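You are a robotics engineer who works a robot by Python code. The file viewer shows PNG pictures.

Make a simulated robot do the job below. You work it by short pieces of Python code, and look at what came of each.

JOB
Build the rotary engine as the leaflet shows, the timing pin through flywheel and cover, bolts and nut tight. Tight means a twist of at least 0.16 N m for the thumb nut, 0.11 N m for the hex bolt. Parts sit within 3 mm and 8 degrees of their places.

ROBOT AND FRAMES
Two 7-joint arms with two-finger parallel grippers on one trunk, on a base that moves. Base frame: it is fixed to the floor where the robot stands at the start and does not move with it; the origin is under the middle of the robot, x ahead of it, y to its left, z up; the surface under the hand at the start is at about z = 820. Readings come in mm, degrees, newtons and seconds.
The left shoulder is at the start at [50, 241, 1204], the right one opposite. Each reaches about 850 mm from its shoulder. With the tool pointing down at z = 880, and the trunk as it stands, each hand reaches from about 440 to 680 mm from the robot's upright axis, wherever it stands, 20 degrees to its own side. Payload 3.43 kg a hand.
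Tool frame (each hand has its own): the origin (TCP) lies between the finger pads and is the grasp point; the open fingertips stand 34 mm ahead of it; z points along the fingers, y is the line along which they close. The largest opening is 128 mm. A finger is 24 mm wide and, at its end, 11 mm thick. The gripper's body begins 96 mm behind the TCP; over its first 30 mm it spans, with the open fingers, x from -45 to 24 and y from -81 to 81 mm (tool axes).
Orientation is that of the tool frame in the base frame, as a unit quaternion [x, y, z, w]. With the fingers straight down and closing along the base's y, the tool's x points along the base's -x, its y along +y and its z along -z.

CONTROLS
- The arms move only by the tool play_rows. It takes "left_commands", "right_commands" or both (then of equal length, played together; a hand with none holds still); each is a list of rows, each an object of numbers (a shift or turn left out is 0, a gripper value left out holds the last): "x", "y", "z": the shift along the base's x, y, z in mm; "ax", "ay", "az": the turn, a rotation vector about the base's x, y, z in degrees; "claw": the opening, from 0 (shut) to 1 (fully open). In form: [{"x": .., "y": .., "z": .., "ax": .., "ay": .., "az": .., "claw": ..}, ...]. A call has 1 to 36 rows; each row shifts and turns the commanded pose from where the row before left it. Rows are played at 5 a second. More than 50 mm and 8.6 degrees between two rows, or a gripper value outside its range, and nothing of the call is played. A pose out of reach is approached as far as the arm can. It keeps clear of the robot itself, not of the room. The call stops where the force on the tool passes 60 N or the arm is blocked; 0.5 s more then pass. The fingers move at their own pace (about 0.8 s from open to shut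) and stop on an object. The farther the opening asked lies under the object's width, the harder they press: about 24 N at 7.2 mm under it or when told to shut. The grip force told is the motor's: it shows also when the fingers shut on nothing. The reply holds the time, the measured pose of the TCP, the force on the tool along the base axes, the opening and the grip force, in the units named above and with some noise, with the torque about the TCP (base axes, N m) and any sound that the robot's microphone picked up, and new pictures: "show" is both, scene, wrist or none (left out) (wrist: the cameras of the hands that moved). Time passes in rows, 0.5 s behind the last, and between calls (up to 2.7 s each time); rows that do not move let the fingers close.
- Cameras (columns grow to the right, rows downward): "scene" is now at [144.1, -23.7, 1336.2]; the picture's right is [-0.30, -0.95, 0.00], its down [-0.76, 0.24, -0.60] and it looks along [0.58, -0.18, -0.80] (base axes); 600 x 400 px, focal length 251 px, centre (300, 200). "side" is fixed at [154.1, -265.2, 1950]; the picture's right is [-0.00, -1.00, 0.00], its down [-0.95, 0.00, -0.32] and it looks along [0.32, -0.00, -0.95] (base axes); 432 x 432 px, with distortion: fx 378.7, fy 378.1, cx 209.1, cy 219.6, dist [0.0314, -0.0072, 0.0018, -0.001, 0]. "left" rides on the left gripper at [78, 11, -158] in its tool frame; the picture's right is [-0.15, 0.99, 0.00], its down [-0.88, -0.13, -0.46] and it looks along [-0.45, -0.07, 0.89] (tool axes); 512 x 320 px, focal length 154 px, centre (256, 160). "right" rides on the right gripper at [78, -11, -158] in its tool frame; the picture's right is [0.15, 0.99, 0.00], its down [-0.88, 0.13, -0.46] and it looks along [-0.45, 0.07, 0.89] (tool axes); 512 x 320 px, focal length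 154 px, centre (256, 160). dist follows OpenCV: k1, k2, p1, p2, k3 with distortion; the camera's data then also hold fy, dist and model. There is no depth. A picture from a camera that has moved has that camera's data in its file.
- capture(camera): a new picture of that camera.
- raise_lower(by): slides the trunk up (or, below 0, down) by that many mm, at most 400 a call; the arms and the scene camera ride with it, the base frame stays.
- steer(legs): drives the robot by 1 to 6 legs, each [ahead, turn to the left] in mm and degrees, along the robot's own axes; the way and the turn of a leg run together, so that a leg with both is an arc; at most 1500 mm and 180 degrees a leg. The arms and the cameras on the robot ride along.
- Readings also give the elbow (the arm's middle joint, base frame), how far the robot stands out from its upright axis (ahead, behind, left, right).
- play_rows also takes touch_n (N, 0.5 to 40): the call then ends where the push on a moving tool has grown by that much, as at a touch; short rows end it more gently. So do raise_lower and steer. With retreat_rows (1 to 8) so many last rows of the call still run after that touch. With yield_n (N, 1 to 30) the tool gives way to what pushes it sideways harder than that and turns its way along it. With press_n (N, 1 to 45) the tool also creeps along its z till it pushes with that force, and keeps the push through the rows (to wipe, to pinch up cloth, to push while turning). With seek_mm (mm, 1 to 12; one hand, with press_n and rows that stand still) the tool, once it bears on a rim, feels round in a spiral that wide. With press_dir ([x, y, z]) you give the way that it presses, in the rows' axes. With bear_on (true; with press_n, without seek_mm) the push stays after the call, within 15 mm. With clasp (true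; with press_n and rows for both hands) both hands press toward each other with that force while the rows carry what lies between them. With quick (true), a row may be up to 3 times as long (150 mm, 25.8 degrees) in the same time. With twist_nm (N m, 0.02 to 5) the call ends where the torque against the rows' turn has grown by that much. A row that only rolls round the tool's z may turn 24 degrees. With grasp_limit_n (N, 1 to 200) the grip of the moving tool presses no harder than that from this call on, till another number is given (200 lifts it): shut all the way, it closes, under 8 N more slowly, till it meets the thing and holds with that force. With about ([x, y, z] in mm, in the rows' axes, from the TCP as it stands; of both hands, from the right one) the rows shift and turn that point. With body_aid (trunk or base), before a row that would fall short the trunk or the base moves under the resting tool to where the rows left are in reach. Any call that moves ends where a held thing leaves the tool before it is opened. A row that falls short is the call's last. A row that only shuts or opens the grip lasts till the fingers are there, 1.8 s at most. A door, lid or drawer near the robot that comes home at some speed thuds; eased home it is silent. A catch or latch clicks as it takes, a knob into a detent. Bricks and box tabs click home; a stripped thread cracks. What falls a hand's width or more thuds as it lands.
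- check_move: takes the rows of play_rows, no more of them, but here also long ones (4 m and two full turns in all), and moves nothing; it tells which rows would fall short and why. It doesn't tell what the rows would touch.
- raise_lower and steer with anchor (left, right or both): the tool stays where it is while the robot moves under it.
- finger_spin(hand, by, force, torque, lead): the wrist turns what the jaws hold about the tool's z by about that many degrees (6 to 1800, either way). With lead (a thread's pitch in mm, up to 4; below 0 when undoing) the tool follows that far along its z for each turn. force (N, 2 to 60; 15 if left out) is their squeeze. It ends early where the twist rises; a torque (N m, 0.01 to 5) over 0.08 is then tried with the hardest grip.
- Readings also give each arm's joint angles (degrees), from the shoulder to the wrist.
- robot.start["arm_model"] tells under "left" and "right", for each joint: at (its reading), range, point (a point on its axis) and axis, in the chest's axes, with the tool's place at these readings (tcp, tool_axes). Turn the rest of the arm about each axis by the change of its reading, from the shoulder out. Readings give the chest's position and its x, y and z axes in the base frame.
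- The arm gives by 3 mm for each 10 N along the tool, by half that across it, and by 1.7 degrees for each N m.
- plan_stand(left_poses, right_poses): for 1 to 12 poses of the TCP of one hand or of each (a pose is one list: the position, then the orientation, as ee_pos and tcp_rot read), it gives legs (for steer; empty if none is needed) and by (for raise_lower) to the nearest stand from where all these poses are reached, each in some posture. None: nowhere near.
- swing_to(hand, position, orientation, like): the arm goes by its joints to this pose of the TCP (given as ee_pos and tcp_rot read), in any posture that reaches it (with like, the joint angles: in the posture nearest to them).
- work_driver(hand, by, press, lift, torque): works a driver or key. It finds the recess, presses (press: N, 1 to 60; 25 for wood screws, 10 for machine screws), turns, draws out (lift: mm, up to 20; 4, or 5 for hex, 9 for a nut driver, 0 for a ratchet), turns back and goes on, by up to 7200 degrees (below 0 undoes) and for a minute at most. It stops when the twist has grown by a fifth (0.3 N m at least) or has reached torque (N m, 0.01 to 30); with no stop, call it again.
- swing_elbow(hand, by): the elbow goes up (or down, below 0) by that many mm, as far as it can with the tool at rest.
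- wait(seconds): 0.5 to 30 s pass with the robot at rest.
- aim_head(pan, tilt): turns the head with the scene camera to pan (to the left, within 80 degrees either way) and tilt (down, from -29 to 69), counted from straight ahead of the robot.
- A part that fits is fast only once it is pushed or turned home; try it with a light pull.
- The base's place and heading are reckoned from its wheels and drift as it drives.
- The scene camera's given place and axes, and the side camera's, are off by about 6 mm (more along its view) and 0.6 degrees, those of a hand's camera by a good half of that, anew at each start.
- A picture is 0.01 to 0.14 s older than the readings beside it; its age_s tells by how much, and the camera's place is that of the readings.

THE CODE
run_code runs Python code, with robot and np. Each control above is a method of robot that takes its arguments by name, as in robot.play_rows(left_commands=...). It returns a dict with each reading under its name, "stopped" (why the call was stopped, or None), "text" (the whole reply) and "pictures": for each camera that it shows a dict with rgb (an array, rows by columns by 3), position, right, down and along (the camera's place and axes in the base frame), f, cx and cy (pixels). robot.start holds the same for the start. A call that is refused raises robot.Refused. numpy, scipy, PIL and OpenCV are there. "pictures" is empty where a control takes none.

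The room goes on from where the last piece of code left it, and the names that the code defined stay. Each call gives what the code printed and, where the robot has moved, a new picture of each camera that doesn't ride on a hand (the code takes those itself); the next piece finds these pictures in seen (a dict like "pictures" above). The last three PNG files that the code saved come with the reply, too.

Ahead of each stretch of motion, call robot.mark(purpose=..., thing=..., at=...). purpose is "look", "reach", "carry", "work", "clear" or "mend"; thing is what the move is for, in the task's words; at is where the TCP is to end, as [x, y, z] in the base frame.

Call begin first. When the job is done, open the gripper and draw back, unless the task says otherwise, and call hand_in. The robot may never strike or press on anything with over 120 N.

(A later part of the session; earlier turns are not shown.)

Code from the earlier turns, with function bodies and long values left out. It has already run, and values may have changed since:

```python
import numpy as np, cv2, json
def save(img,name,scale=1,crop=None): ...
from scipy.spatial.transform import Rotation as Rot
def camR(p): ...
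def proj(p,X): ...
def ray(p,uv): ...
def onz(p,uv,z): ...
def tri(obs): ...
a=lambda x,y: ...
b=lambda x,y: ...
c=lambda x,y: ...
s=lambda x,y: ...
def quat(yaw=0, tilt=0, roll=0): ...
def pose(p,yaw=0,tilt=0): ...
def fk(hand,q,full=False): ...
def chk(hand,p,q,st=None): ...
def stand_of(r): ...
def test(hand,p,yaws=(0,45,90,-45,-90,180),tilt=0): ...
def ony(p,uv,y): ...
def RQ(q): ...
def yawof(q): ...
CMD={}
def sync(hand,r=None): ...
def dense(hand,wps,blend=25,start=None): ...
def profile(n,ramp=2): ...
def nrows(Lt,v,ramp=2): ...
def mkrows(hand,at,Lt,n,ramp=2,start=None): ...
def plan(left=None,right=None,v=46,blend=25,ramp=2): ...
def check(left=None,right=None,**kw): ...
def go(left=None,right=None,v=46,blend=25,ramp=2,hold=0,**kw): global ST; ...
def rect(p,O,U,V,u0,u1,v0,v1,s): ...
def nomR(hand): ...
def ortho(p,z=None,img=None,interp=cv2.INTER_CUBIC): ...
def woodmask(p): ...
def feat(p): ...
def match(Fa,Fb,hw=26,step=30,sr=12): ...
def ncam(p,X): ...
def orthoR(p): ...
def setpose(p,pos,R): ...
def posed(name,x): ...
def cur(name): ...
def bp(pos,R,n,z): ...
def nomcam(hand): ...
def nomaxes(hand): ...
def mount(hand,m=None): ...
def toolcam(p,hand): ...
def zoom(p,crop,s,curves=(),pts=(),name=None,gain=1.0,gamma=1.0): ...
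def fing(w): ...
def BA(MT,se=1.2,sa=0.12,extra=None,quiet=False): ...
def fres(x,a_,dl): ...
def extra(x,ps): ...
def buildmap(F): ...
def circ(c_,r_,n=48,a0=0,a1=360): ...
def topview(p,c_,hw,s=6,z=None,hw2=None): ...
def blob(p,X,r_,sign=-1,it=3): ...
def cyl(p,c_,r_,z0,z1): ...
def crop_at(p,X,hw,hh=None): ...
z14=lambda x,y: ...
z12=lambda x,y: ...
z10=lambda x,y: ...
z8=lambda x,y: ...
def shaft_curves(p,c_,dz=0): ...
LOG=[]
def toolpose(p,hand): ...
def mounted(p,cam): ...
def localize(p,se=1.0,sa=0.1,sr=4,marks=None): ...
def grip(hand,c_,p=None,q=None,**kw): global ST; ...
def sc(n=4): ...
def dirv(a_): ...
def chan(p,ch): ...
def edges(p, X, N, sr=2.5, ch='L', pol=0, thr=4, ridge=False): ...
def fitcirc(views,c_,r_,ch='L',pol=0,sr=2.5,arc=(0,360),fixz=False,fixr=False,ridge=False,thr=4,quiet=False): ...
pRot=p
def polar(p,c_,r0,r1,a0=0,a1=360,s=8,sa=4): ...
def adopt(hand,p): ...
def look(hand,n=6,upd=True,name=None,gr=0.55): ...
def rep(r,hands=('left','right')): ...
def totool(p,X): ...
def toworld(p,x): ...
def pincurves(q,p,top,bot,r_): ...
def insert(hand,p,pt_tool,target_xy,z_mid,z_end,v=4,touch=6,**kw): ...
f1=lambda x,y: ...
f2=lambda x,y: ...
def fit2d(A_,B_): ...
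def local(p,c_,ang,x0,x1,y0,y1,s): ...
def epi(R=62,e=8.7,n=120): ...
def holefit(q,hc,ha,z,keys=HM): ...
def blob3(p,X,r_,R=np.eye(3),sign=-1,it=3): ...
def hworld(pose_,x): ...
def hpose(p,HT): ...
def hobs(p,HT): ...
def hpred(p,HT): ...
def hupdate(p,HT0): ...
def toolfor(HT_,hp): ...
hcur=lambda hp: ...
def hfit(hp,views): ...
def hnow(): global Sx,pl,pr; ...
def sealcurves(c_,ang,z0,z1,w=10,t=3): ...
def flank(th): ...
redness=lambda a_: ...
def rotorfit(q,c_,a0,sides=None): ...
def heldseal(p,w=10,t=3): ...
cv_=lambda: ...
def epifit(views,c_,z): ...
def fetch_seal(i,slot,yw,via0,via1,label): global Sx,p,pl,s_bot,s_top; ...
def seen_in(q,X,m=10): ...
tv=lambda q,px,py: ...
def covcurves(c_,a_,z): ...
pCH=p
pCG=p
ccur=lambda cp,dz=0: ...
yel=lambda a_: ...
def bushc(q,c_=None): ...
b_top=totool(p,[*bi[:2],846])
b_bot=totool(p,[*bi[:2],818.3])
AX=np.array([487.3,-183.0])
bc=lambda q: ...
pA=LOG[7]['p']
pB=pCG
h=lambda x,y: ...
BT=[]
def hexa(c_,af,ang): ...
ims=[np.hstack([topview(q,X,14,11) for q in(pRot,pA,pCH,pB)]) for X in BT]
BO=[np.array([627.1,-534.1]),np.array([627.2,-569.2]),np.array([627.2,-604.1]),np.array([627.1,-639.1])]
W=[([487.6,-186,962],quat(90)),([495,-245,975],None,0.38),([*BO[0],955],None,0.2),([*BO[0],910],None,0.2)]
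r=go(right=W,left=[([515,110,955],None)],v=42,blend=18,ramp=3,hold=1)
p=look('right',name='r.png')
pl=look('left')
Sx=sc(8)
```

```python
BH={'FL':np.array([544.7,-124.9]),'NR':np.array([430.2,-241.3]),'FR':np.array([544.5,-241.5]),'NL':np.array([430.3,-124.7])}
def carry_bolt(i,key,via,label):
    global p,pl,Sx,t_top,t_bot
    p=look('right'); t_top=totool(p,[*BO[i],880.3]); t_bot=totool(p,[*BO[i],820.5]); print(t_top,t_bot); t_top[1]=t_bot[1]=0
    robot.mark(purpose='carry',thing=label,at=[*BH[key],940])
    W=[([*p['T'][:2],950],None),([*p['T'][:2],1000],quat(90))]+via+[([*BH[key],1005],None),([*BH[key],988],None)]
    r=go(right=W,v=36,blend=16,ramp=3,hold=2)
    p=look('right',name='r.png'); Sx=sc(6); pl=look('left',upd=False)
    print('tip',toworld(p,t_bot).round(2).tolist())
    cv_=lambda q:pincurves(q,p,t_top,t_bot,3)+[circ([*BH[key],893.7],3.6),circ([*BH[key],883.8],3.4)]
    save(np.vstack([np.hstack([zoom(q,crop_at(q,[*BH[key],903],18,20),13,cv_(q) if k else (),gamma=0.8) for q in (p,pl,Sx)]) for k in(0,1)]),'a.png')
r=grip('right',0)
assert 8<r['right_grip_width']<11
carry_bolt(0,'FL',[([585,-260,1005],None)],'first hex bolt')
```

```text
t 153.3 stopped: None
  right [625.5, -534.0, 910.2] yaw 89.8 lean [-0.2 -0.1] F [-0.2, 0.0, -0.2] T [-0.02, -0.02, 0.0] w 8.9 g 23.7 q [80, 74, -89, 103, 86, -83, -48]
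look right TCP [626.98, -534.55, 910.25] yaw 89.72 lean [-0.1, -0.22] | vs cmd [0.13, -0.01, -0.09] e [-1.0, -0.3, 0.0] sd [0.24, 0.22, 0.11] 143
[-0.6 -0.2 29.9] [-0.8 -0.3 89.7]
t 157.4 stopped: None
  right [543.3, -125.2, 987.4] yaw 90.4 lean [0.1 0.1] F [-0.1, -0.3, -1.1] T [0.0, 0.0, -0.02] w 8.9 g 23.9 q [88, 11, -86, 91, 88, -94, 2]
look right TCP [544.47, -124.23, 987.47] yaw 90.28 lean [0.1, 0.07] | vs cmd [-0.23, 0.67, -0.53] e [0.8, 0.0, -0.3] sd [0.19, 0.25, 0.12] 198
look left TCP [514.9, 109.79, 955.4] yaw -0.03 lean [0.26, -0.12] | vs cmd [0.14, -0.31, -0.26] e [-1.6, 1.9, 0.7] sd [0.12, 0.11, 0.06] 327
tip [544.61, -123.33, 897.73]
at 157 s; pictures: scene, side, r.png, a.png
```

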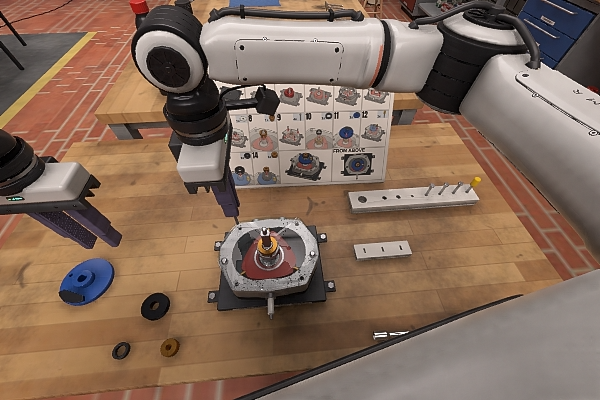

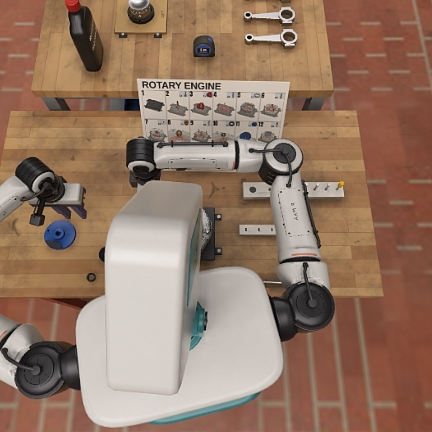

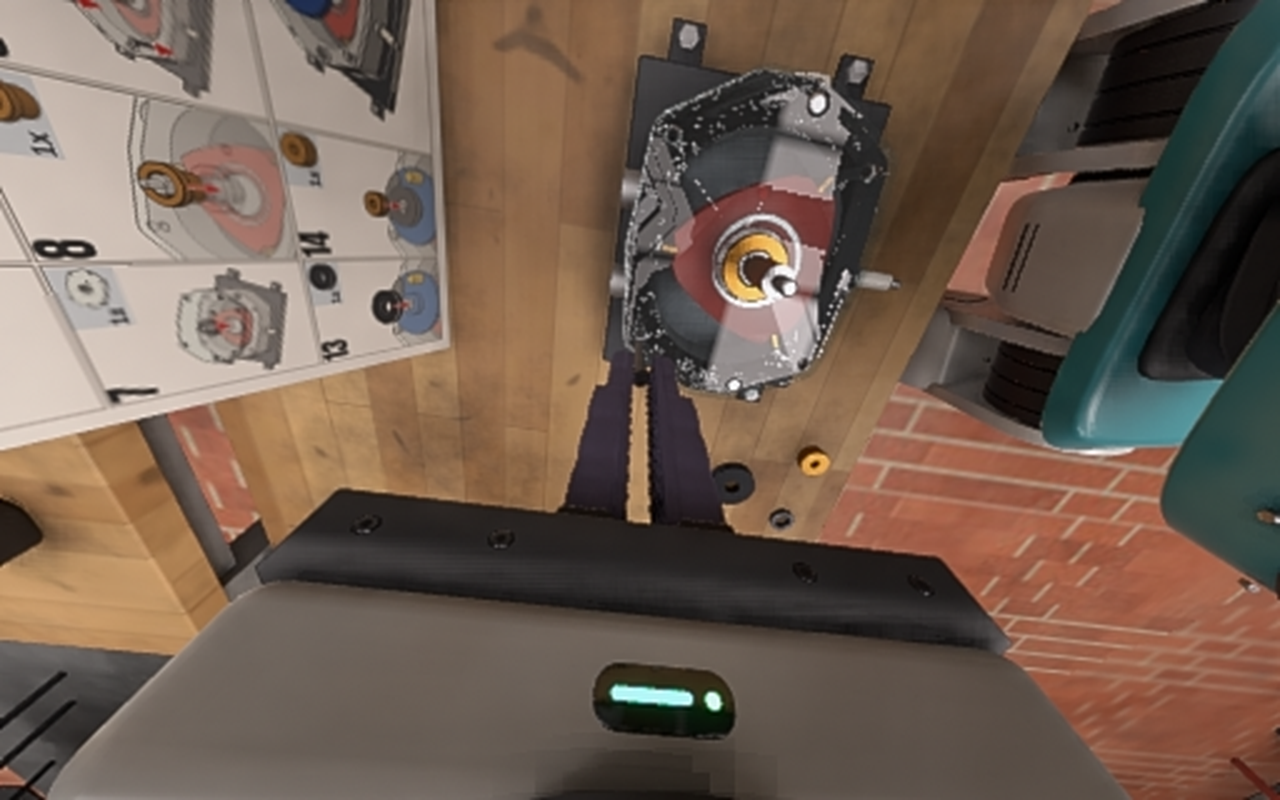

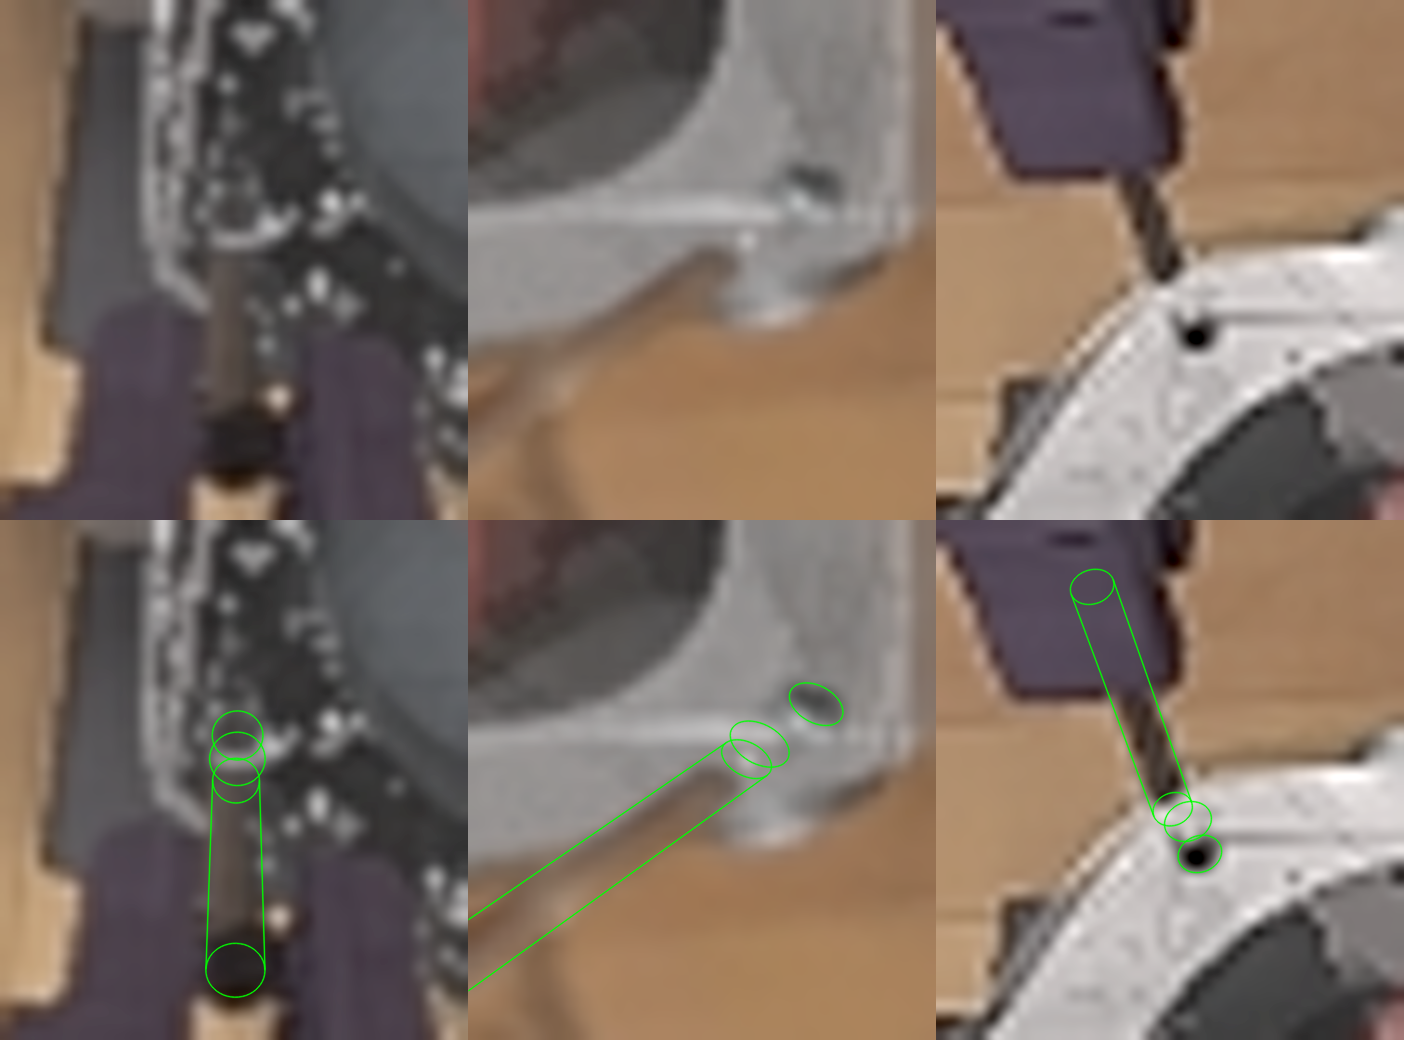

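```python
def cz(q,X,px,py,s=13,hw=18,hh=20):
    c_=crop_at(q,X,hw,hh); return (c_[0]+px/s,c_[1]+py/s)
Xc=[*BH['FL'],903]
X,e=tri([(p,cz(p,Xc,229,277)),(pl,cz(pl,Xc,715-468,268)),(Sx,cz(Sx,Xc,1164-936,266))]); print(X.round(2),e,totool(p,X).round(2).tolist())
def axisfit(views,A,B,r_,fr=(0.6,0.95)):
    # silhouette edges of a thin rod -> sideways offsets of its two ends
    out=[]
    for q in views:
        ts=np.linspace(*fr,12); X=A+(B-A)*ts[:,None]; n=np.cross(B-A,(A+B)/2-q['position']); n/=np.linalg.norm(n); N=np.tile(n,(len(X),1))
        o1,s1=edges(q,X+n*r_,N,2.2,'L',0,1.5); o2,s2=edges(q,X-n*r_,-N,2.2,'L',0,1.5); ok=(s1>0)&(s2>0)
        if ok.sum()>2: out.append((n.round(2).tolist(),round(float(np.median((o1-o2)[ok]/2)),2),round(float(np.median((o1+o2)[ok]/2)),2),int(ok.sum())))
    return out
t_bot=np.array([-0.8,0,83.7])
print(axisfit([p,pl,Sx],toworld(p,t_top),toworld(p,t_bot),2.6,(0.62,0.92)))
```

```text
[ 545.3 -123.1  903.5] [[0.1, -0.0], [0.1, 0.1], [0.0, -0.0]] [-1.05, -0.7, 83.98]
[([0.99, 0.15, 0.0], 0.25, 0.63, 8), ([-0.92, -0.4, -0.0], -0.33, 0.38, 6), ([0.33, -0.94, -0.0], 0.25, 0.05, 12)]
at 157 s; pictures: none, as the robot has not moved
```

```python
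t_bot=np.array([-0.85,-0.45,84.0])
r=insert('right',p,t_bot,BH['FL'],983,928,v=4.5,touch=5)
p=look('right',upd=False); print('tip',toworld(p,t_bot).round(2).tolist(),'head',toworld(p,t_top).round(2).tolist())
pl=look('left',upd=False); Sx=sc(4)
save(np.hstack([zoom(q,crop_at(q,[*BH['FL'],903],18,20),13,gamma=0.8) for q in (p,pl,Sx)]),'a.png')
```

```text
shift [-0.35, -1.62]
t 160.9 stopped: stopped in row 15 (right hand): the force on the tool changed by as much as was asked; the commanded pose now lies on the row's line, as far along as the tool got
  right [544.0, -127.5, 934.4] yaw 90.3 lean [0.1 0.1] F [0.2, 0.0, 0.7] T [-0.04, -0.04, 0.04] w 8.9 g 24.0 q [83, 12, -89, 91, 83, -90, 2]
look right TCP [544.6, -125.65, 934.18] yaw 90.30 lean [0.08, 0.12] | vs cmd [0.6, 1.85, -0.22] e [0.8, -0.1, 0.4] sd [0.18, 0.22, 0.14] 167
tip [545.15, -124.62, 850.18] head [544.63, -125.02, 904.23]
look left TCP [514.77, 109.72, 955.3] yaw -0.01 lean [0.23, -0.11] | vs cmd [0.01, -0.38, -0.35] e [-1.6, 1.8, 0.7] sd [0.13, 0.12, 0.06] 314
at 161 s; pictures: scene, side, a.png
```

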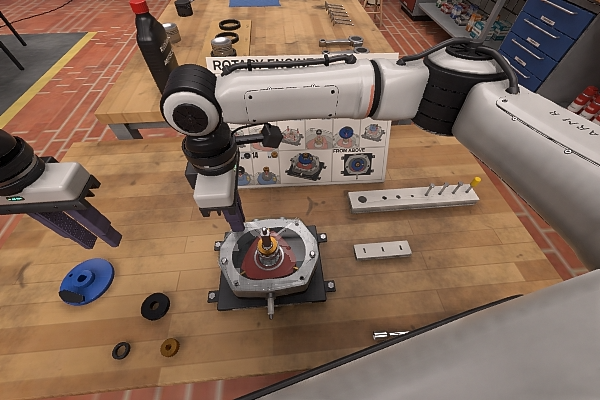

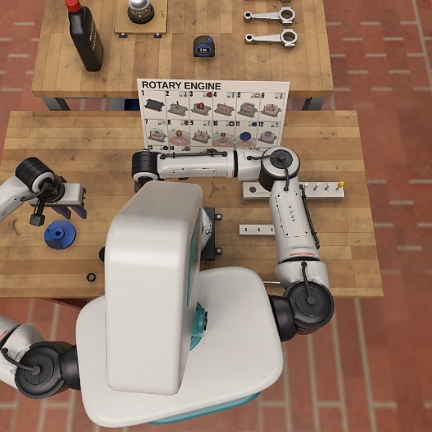

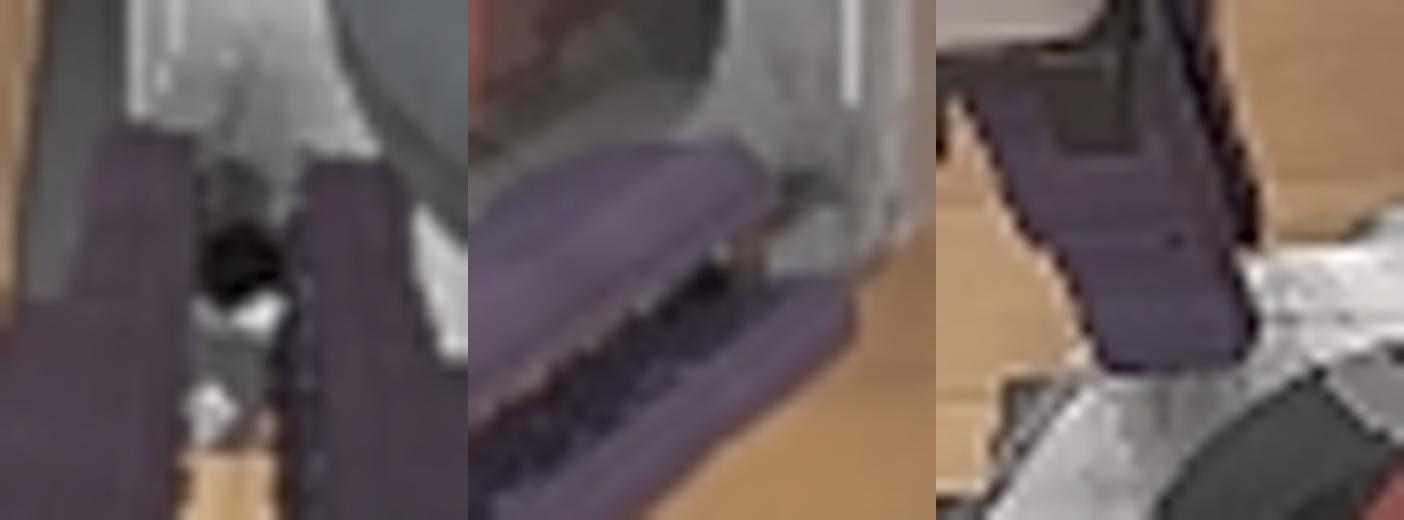

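```python
robot.mark(purpose='work',thing='first hex bolt',at=[*BH['FL'],931])
r=robot.finger_spin(hand='right',by=720,force=15,torque=0.16,lead=0.9); ST=r; print(r['text'])
sync('right',r); CMD['right']['c']=r['right_grip_width']/128
p=look('right',upd=False,name='r.png'); pl=look('left',upd=False); Sx=sc(4)
hx=lambda z:[circ([*BH['FL'],z],5.5)]
save(np.hstack([zoom(q,crop_at(q,[*BH['FL'],903],14,16),16,hx(904.2)+hx(899.7),gamma=0.7) for q in (p,pl,Sx)]),'a.png')
```

```text
t: 204.8
left_ee_pos: [512.9, 107.4, 955.1]
left_tcp_rot: [0.0, 1.0, -0.001, 0.002]
left_wrist_force: [-0.5, -0.1, -0.8]
left_mean force: [-0.06, 0.12, 0.24]
left_wrist_torque: [-0.01, -0.03, 0.04]
left_grip_width: 32.9
left_grasp_force: 0.1
left_joint angles: [90.7, 51.7, -94.0, 104.9, -90.6, 86.3, -139.4]
left_elbow: [273.8, 288.1, 1209.0]
right_ee_pos: [543.1, -126.4, 930.9]
right_tcp_rot: [-0.704, 0.71, 0.003, 0.006]
right_wrist_force: [0.1, -0.2, -0.2]
right_mean force: [-0.18, 0.16, -0.07]
right_wrist_torque: [-0.04, 0.0, -0.05]
right_grip_width: 16.0
right_grasp_force: 0.0
right_joint angles: [68.2, 9.4, -71.3, 91.5, 67.8, -103.7, -1.2]
right_elbow: [517.6, -419.9, 1101.7]
trunk travel left (down, up): [-380.0, 21.0]
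robot x, y, heading: [125.9, -232.5, 12.3]
stands out: [501.0, 280.0, 536.0, 334.0]
chest position: [124.5, -229.9, 1209.2]
chest axes: [[0.9758, 0.2188, 0.0], [-0.2188, 0.9758, 0.0], [0.0, 0.0, 1.0]]
head pan, tilt: [-17.7, 52.8]
fingers rolled: 720.0
strokes: 6
look right TCP [544.35, -125.51, 931.4] yaw 89.61 lean [0.35, 0.68] | vs cmd [1.25, 0.89, 0.5] e [-0.9, 0.7, -0.1] sd [0.2, 0.27, 0.19] 149
look left TCP [514.94, 109.75, 955.32] yaw -0.02 lean [0.24, -0.11] | vs cmd [0.17, -0.35, -0.33] e [-1.5, 1.8, 0.7] sd [0.13, 0.12, 0.06] 313
at 205 s; pictures: scene, side, r.png, a.png
```

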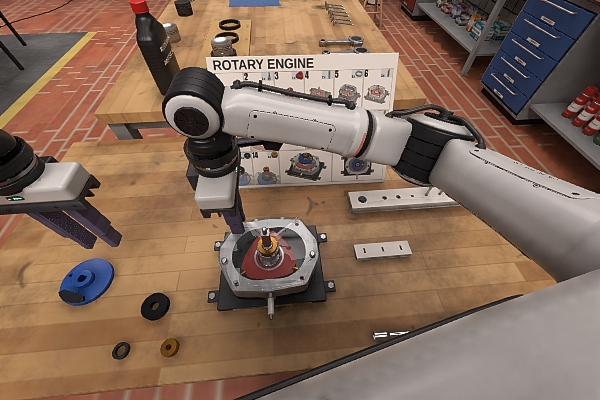

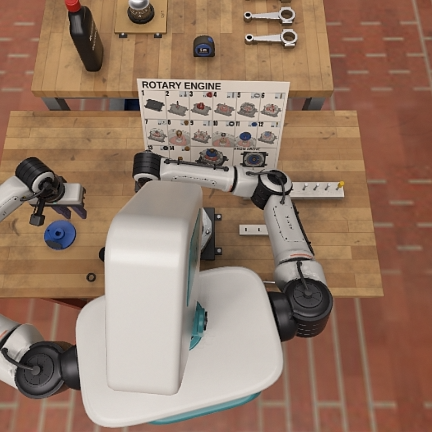

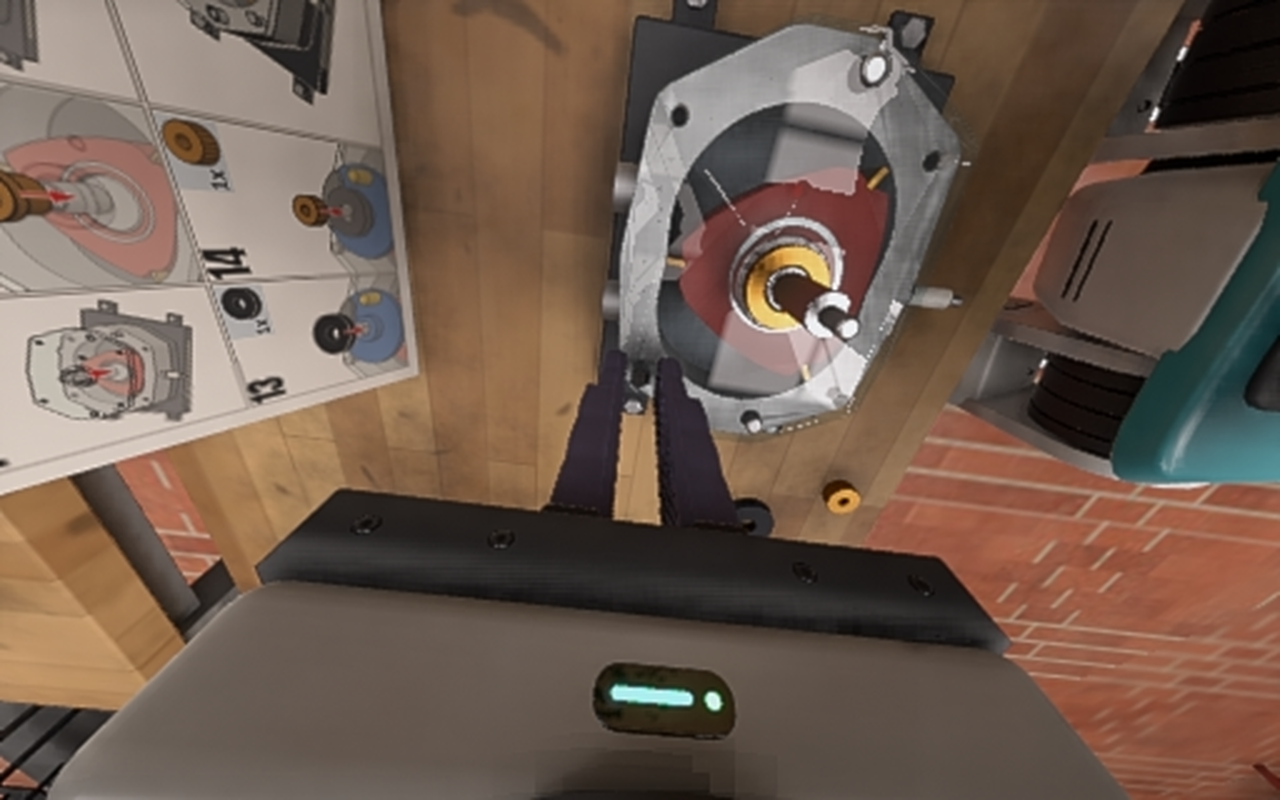

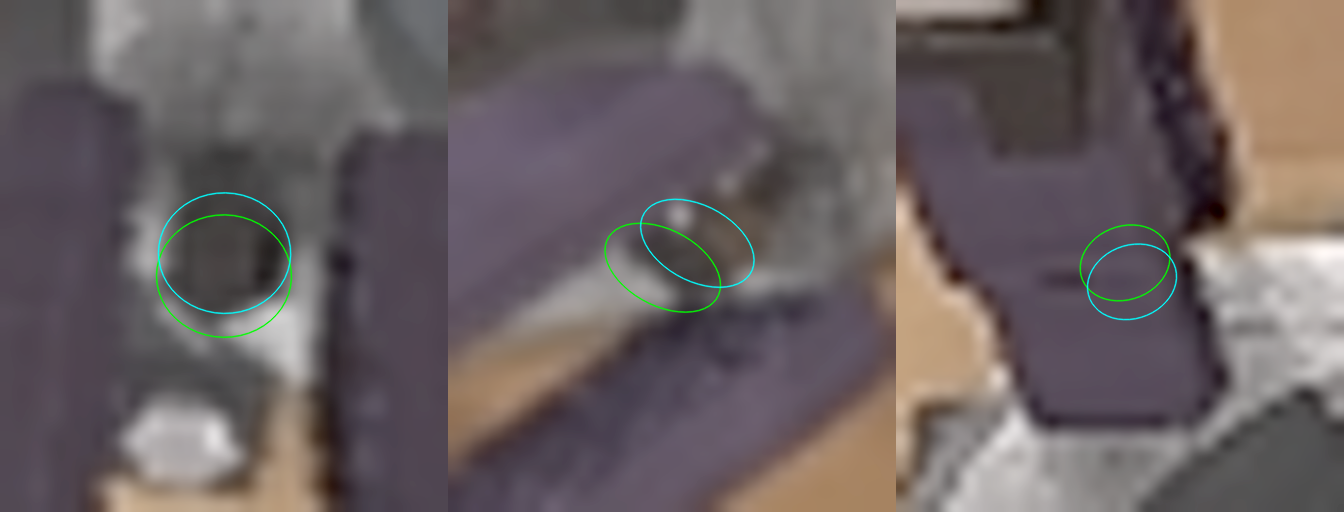

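```python
def spin(hand,**kw):
    global ST
    r=robot.finger_spin(hand=hand,**kw); ST=r; rep(r,[hand]); print('  elbow',r[hand+'_elbow'],'| tail:',r['text'].split('head pan, tilt')[1].split('\n',1)[1].replace('\n',' ; '))
    sync(hand,r); CMD[hand]['c']=r[hand+'_grip_width']/128; return r
r=spin('right',by=1080,force=15,torque=0.16,lead=0.3)
p=look('right',upd=False); pl=look('left',upd=False); Sx=sc(4)
save(np.hstack([zoom(q,crop_at(q,[*BH['FL'],903],14,16),16,hx(904.2)+hx(899.7),gamma=0.7) for q in (p,pl,Sx)]),'a.png')
```

```text
t 269.7 stopped: the twist at the wrist rose to the torque asked for
  right [543.1, -126.2, 930.6] yaw -44.8 lean [0.3 0. ] F [-0.1, 0.2, -0.2] T [0.02, 0.04, -0.02] w 16.9 g 0.1 q [58, 4, -59, 91, 55, -114, 128]
  * fingers rolled : 1027.0
  * strokes : 8
  elbow [490.3, -400.4, 1055.5] | tail: fingers rolled: 1027.0 ; strokes: 8 ; stopped: the twist at the wrist rose to the torque asked for
look right TCP [544.0, -124.6, 931.05] yaw -44.80 lean [0.23, 0.03] | vs cmd [0.9, 1.6, 0.45] e [0.9, 2.6, 0.5] sd [0.09, 0.08, 0.07] 349
look left TCP [514.95, 109.73, 955.32] yaw -0.02 lean [0.23, -0.1] | vs cmd [0.19, -0.37, -0.34] e [-1.5, 1.7, 0.7] sd [0.13, 0.12, 0.06] 310
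at 270 s; pictures: scene, side, a.png
```

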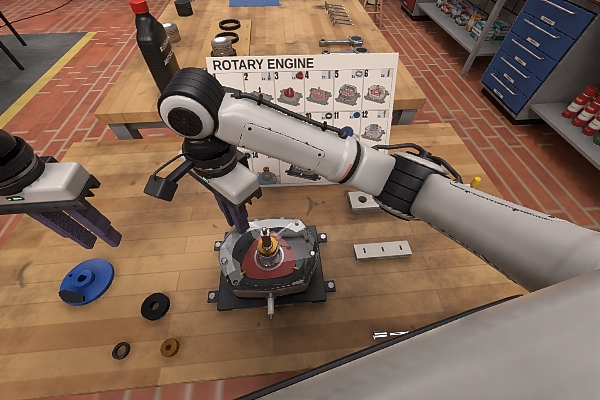

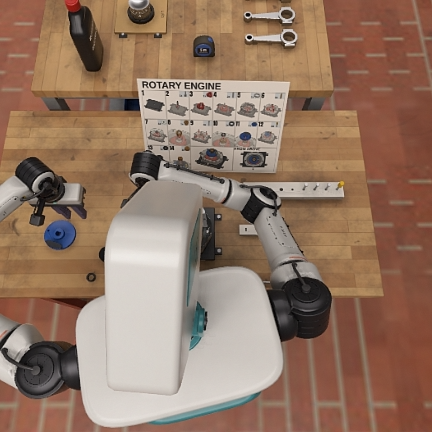

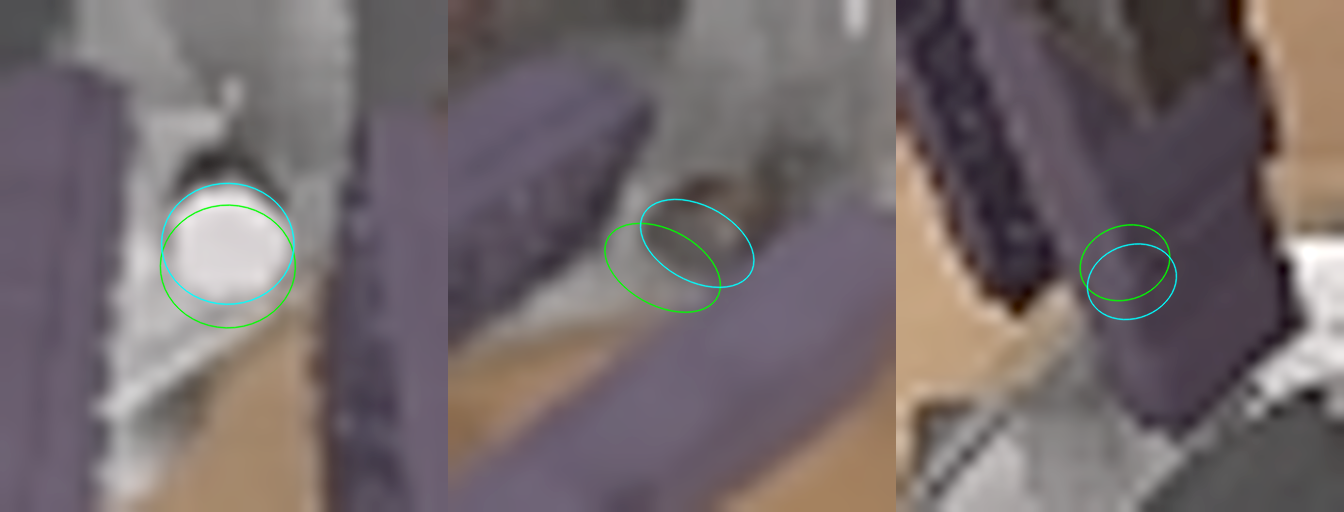

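```python
CMD['right']['p']=p['T'].copy(); CMD['right']['R']=p['TR']
W=[([*BH['FL'],958],quat(-40)),([590,-260,965],quat(10),0.2),([*BO[1],955],quat(90),0.2),([*BO[1],910],None,0.2)]
check(right=W,v=44,blend=18,ramp=3)
```

```text
rows 22
every row is in reach
at 270 s; pictures: scene, side
```

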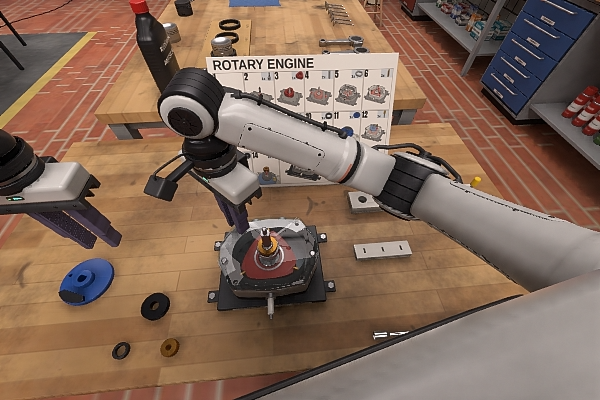

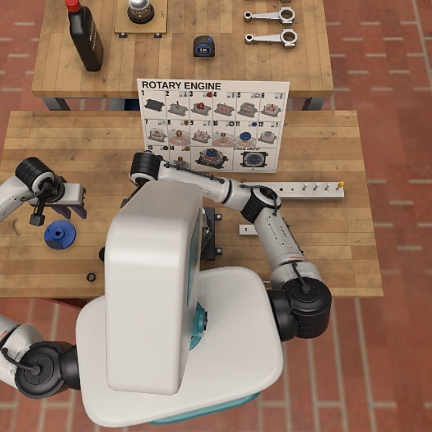

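```python
def pick_bolt(i,W,label):
    global p
    robot.mark(purpose='reach',thing=label,at=[*BO[i],910])
    r=go(right=W,v=44,blend=18,ramp=3,hold=1); print('  elbow',r['right_elbow'])
    assert not r['stopped']
    p=look('right')
    zoom(p,(241,125,271,165),14,[hexa([*BO[i],880.3],10,0),circ([*BO[i],842.3],3.6)],name='b.png')
    err=np.abs(p['T']-[*BO[i],910.2]); assert err.max()<4
    r=grip('right',0,[*BO[i],910.2],quat(90)) if err.max()>0.6 else grip('right',0)
    assert 8<r['right_grip_width']<11
def carry_bolt(i,key,via,label):
    global p,pl,Sx,t_top,t_bot
    p=look('right'); t_top=totool(p,[*BO[i],880.3]); t_bot=totool(p,[*BO[i],826]); print(t_top,t_bot); t_top[1]=t_bot[1]=0
    robot.mark(purpose='carry',thing=label,at=[*BH[key],934])
    W=[([*p['T'][:2],950],None),([*p['T'][:2],995],quat(90))]+via+[([*BH[key],1000],None),([*BH[key],983],None)]
    r=go(right=W,v=36,blend=16,ramp=3,hold=2); print('  elbow',r['right_elbow'])
    p=look('right',name='r.png'); Sx=sc(6); pl=look('left',upd=False)
    print('tip',toworld(p,t_bot).round(2).tolist())
    print(axisfit([p,pl,Sx],toworld(p,t_top),toworld(p,t_bot),2.8,(0.62,0.92)))
    cv_=lambda q:pincurves(q,p,t_top,t_bot,3)+[circ([*BH[key],893.7],3.6),circ([*BH[key],883.8],3.4)]
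    save(np.vstack([np.hstack([zoom(q,crop_at(q,[*BH[key],903],18,20),13,cv_(q) if k else (),gamma=0.8) for q in (p,pl,Sx)]) for k in(0,1)]),'a.png')
pick_bolt(1,W,'second hex bolt')
carry_bolt(1,'NR',[],'second hex bolt')
```

```text
t 274.5 stopped: None
  right [625.8, -570.7, 909.7] yaw 90.2 lean [-0.2  0.1] F [0.4, -0.2, 0.5] T [-0.01, -0.02, 0.03] w 25.5 g 0.0 q [65, 77, -72, 100, 84, -85, -55]
  elbow [373.3, -726.9, 1174.5]
look right TCP [627.7, -570.68, 909.73] yaw 90.20 lean [-0.14, 0.0] | vs cmd [0.5, -1.48, -0.27] e [-0.3, -1.0, -0.4] sd [0.21, 0.21, 0.1] 136
t 275.4 stopped: None
  right [625.2, -569.4, 910.4] yaw 90.2 lean [-0.2 -0.1] F [-0.4, -0.5, -0.1] T [0.01, 0.03, -0.03] w 9.1 g 24.6 q [65, 77, -72, 100, 84, -85, -55]
look right TCP [627.57, -569.82, 910.99] yaw 90.17 lean [-0.08, -0.02] | vs cmd [0.37, -0.62, 0.79] e [-0.6, 0.2, 0.6] sd [0.21, 0.21, 0.1] 140
[-0.6  0.3 30.7] [-0.7  0.3 85. ]
t 279.3 stopped: None
  right [428.9, -240.6, 982.6] yaw 89.7 lean [0.  0.2] F [0.3, 0.8, -0.1] T [0.04, 0.01, -0.01] w 9.1 g 24.3 q [82, 29, -81, 130, 89, -98, 23]
  elbow [528.9, -520.2, 1173.1]
look right TCP [429.92, -239.77, 983.32] yaw 89.69 lean [-0.08, 0.04] | vs cmd [-0.28, 1.53, 0.32] e [1.2, 0.2, -0.3] sd [0.24, 0.21, 0.13] 200
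look left TCP [514.92, 109.78, 955.41] yaw -0.02 lean [0.25, -0.12] | vs cmd [0.16, -0.32, -0.24] e [-1.6, 1.8, 0.7] sd [0.12, 0.09, 0.06] 338
tip [429.8, -239.06, 898.33]
[([0.99, 0.14, -0.0], -0.33, 0.15, 12), ([-1.0, 0.02, 0.0], 1.0, -0.15, 7), ([-0.11, -0.99, -0.0], 0.83, 1.08, 4)]
at 279 s; pictures: scene, side, b.png, r.png, a.png
```

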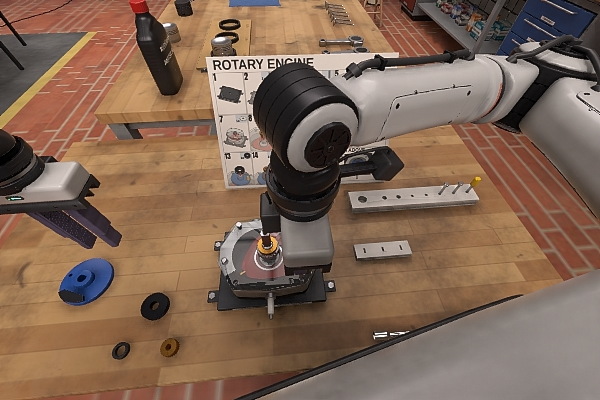

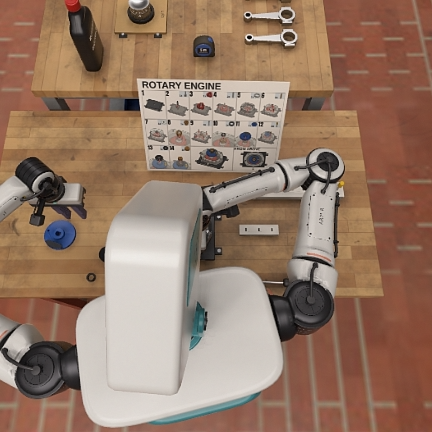

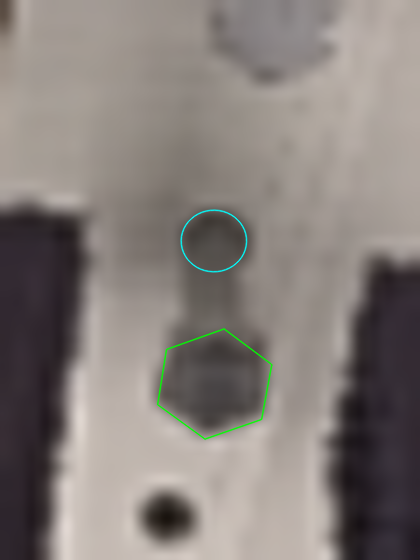

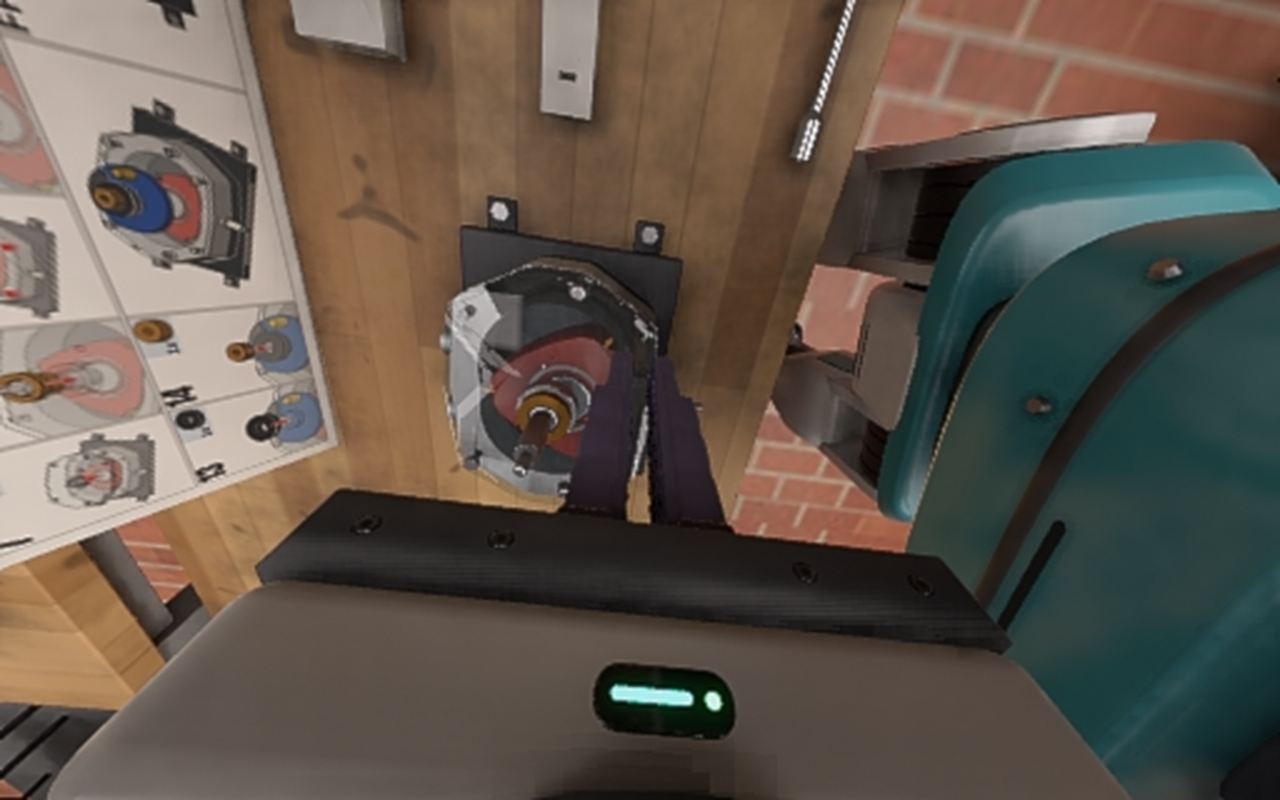

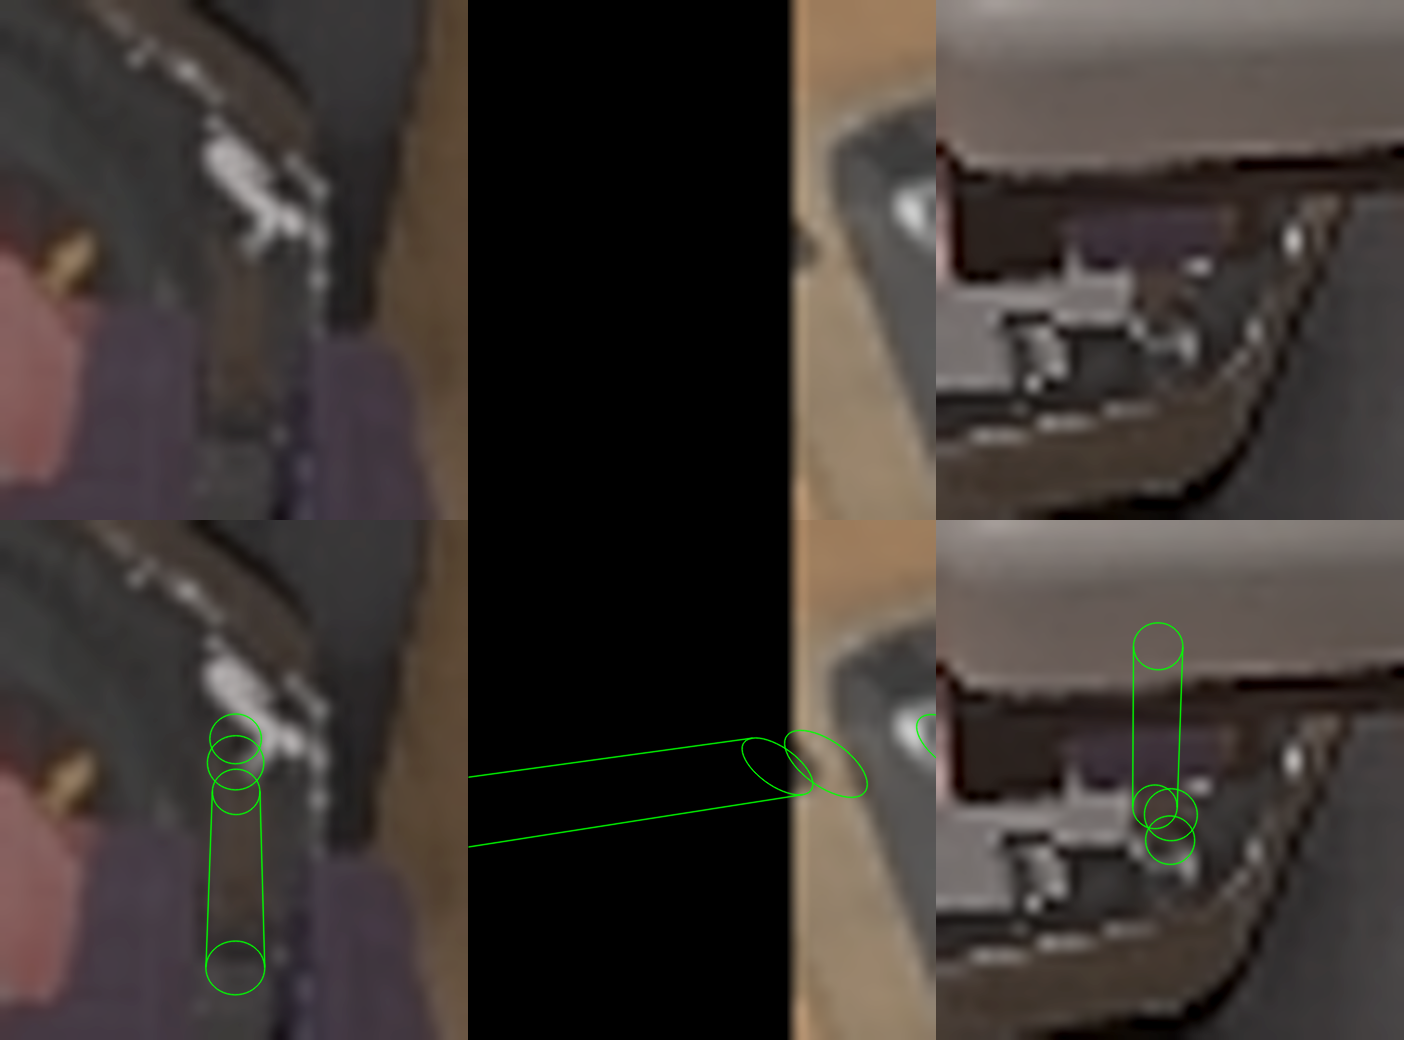

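```python
def seat_bolt(key,label,tb):
    global p
    r=insert('right',p,tb,BH[key],980.5,928,v=4.5,touch=5)
    p=look('right',upd=False); hz=toworld(p,t_top); print('head',hz.round(2).tolist())
    return hz[2]
def tighten(key,label):
    global p,pl,Sx
    robot.mark(purpose='work',thing=label,at=[*BH[key],931])
    lead=float(np.clip((p['T'][2]-931.2)/4.85,0.3,1)); print('lead',lead)
    r=spin('right',by=1800,force=15,torque=0.16,lead=round(lead,2))
    p=look('right',upd=False); pl=look('left',upd=False); Sx=sc(4)
    hx=lambda z:[circ([*BH[key],z],5.5)]
    save(np.hstack([zoom(q,crop_at(q,[*BH[key],903],14,16),16,hx(904.2)+hx(899.7),gamma=0.7) for q in (p,pl,Sx)]),'a.png')
    return r
hz=seat_bolt('NR','second hex bolt',t_bot+[0.5,0.2,0])
if hz<906: r=tighten('NR','second hex bolt')
```

```text
shift [0.61, -1.75]
t 282.6 stopped: stopped in row 14 (right hand): the force on the tool changed by as much as was asked; the commanded pose now lies on the row's line, as far along as the tool got
  right [430.2, -242.3, 934.9] yaw 89.7 lean [0.  0.2] F [-0.4, -0.1, 1.0] T [0.04, -0.01, 0.0] w 9.1 g 23.8 q [77, 30, -86, 130, 80, -95, 22]
look right TCP [430.37, -242.07, 935.21] yaw 89.69 lean [-0.13, 0.08] | vs cmd [0.17, 0.23, 0.31] e [-0.2, -1.7, -0.5] sd [0.25, 0.19, 0.15] 165
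head [430.31, -241.39, 904.52]
lead 0.8267958049327249
t 347.4 stopped: None
  right [430.4, -241.7, 932.1] yaw -41.2 lean [ 0.5 -0.7] F [0.2, 1.2, 0.6] T [-0.01, -0.01, -0.01] w 16.1 g 0.0 q [56, 24, -67, 129, 69, -115, 148]
  * fingers rolled : 1210.0
  * strokes : 8
  elbow [491.0, -510.5, 1049.3] | tail: fingers rolled: 1210.0 ; strokes: 8
look right TCP [429.95, -240.78, 931.83] yaw -41.31 lean [0.34, -0.79] | vs cmd [-0.45, 0.92, -0.27] e [-0.2, 1.3, 0.0] sd [0.07, 0.12, 0.07] 323
look left TCP [514.88, 109.77, 955.31] yaw -0.02 lean [0.27, -0.12] | vs cmd [0.11, -0.33, -0.34] e [-1.7, 1.8, 0.6] sd [0.12, 0.09, 0.06] 337
at 347 s; pictures: scene, side, a.png
```

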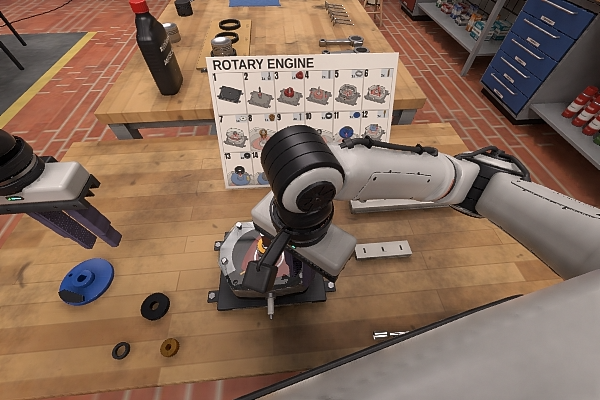

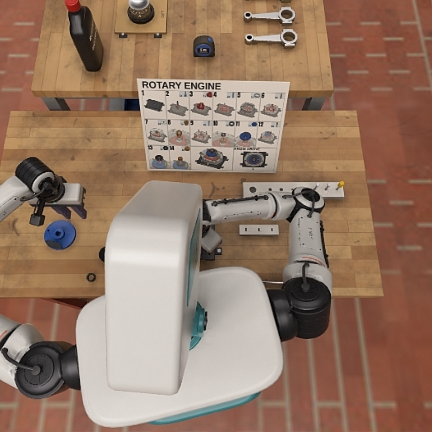

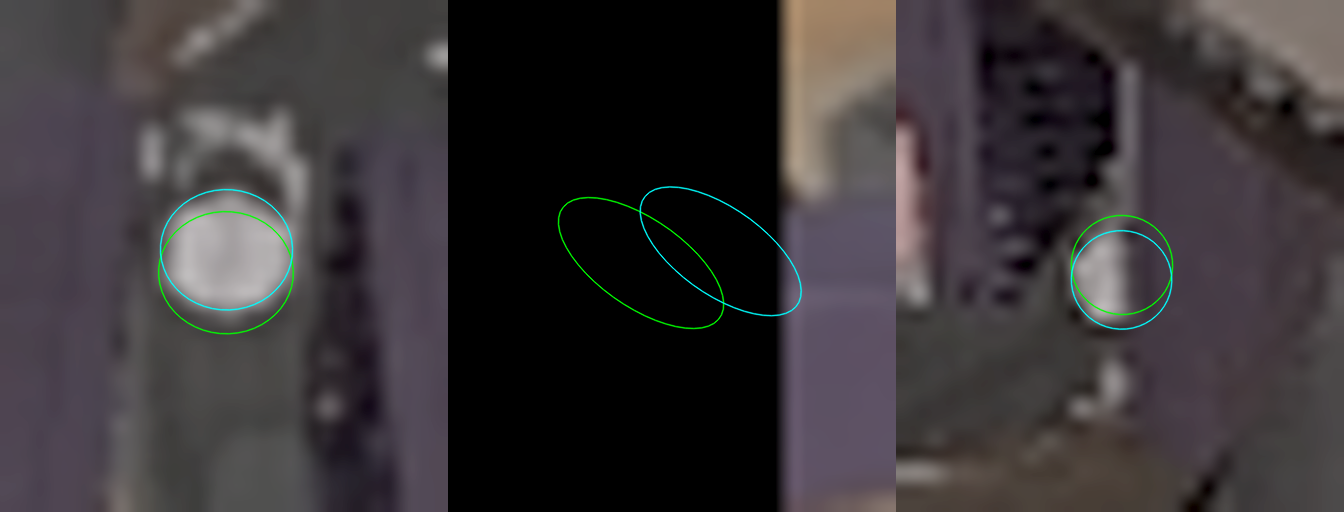

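```python
r=robot.swing_elbow(hand='right',by=130); ST=r; rep(r,['right']); print(r['right_elbow'])
sync('right',r); p=look('right',upd=False)
if np.linalg.norm(p['T'][:2]-BH['NR'])<2 and 930<p['T'][2]<933.5:
    r=spin('right',by=900,force=15,torque=0.16,lead=0.35)
    p=look('right',upd=False); Sx=sc(4)
    hx=lambda z:[circ([*BH['NR'],z],5.5)]
    save(np.hstack([zoom(q,crop_at(q,[*BH['NR'],903],14,16),16,hx(904.2)+hx(899.7),gamma=0.7) for q in (p,Sx)]),'a.png')
```

```text
t 348.8 stopped: None
  right [430.5, -241.8, 932.1] yaw -41.5 lean [ 0.5 -0.8] F [-0.5, -0.4, 0.2] T [-0.04, -0.03, 0.03] w 16.1 g 0.0 q [85, 29, -94, 129, 82, -88, 155]
[527.9, -521.6, 1182.7]
look right TCP [430.06, -240.96, 931.87] yaw -41.35 lean [0.47, -0.88] | vs cmd [-0.44, 0.84, -0.23] e [-0.5, 1.8, 0.1] sd [0.06, 0.12, 0.07] 315
t 407.4 stopped: None
  right [429.4, -241.9, 932.9] yaw -41.6 lean [ 0.3 -0.8] F [0.9, 0.0, 1.4] T [0.02, -0.01, -0.01] w 21.0 g 0.1 q [56, 24, -67, 129, 69, -115, 148]
  * fingers rolled : 900.0
  * strokes : 6
  elbow [488.0, -509.1, 1053.1] | tail: fingers rolled: 900.0 ; strokes: 6
look right TCP [429.88, -240.54, 932.6] yaw -41.48 lean [0.23, -0.83] | vs cmd [0.48, 1.36, -0.3] e [1.2, 2.7, -1.0] sd [0.07, 0.12, 0.07] 323
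at 407 s; pictures: scene, side, a.png
```

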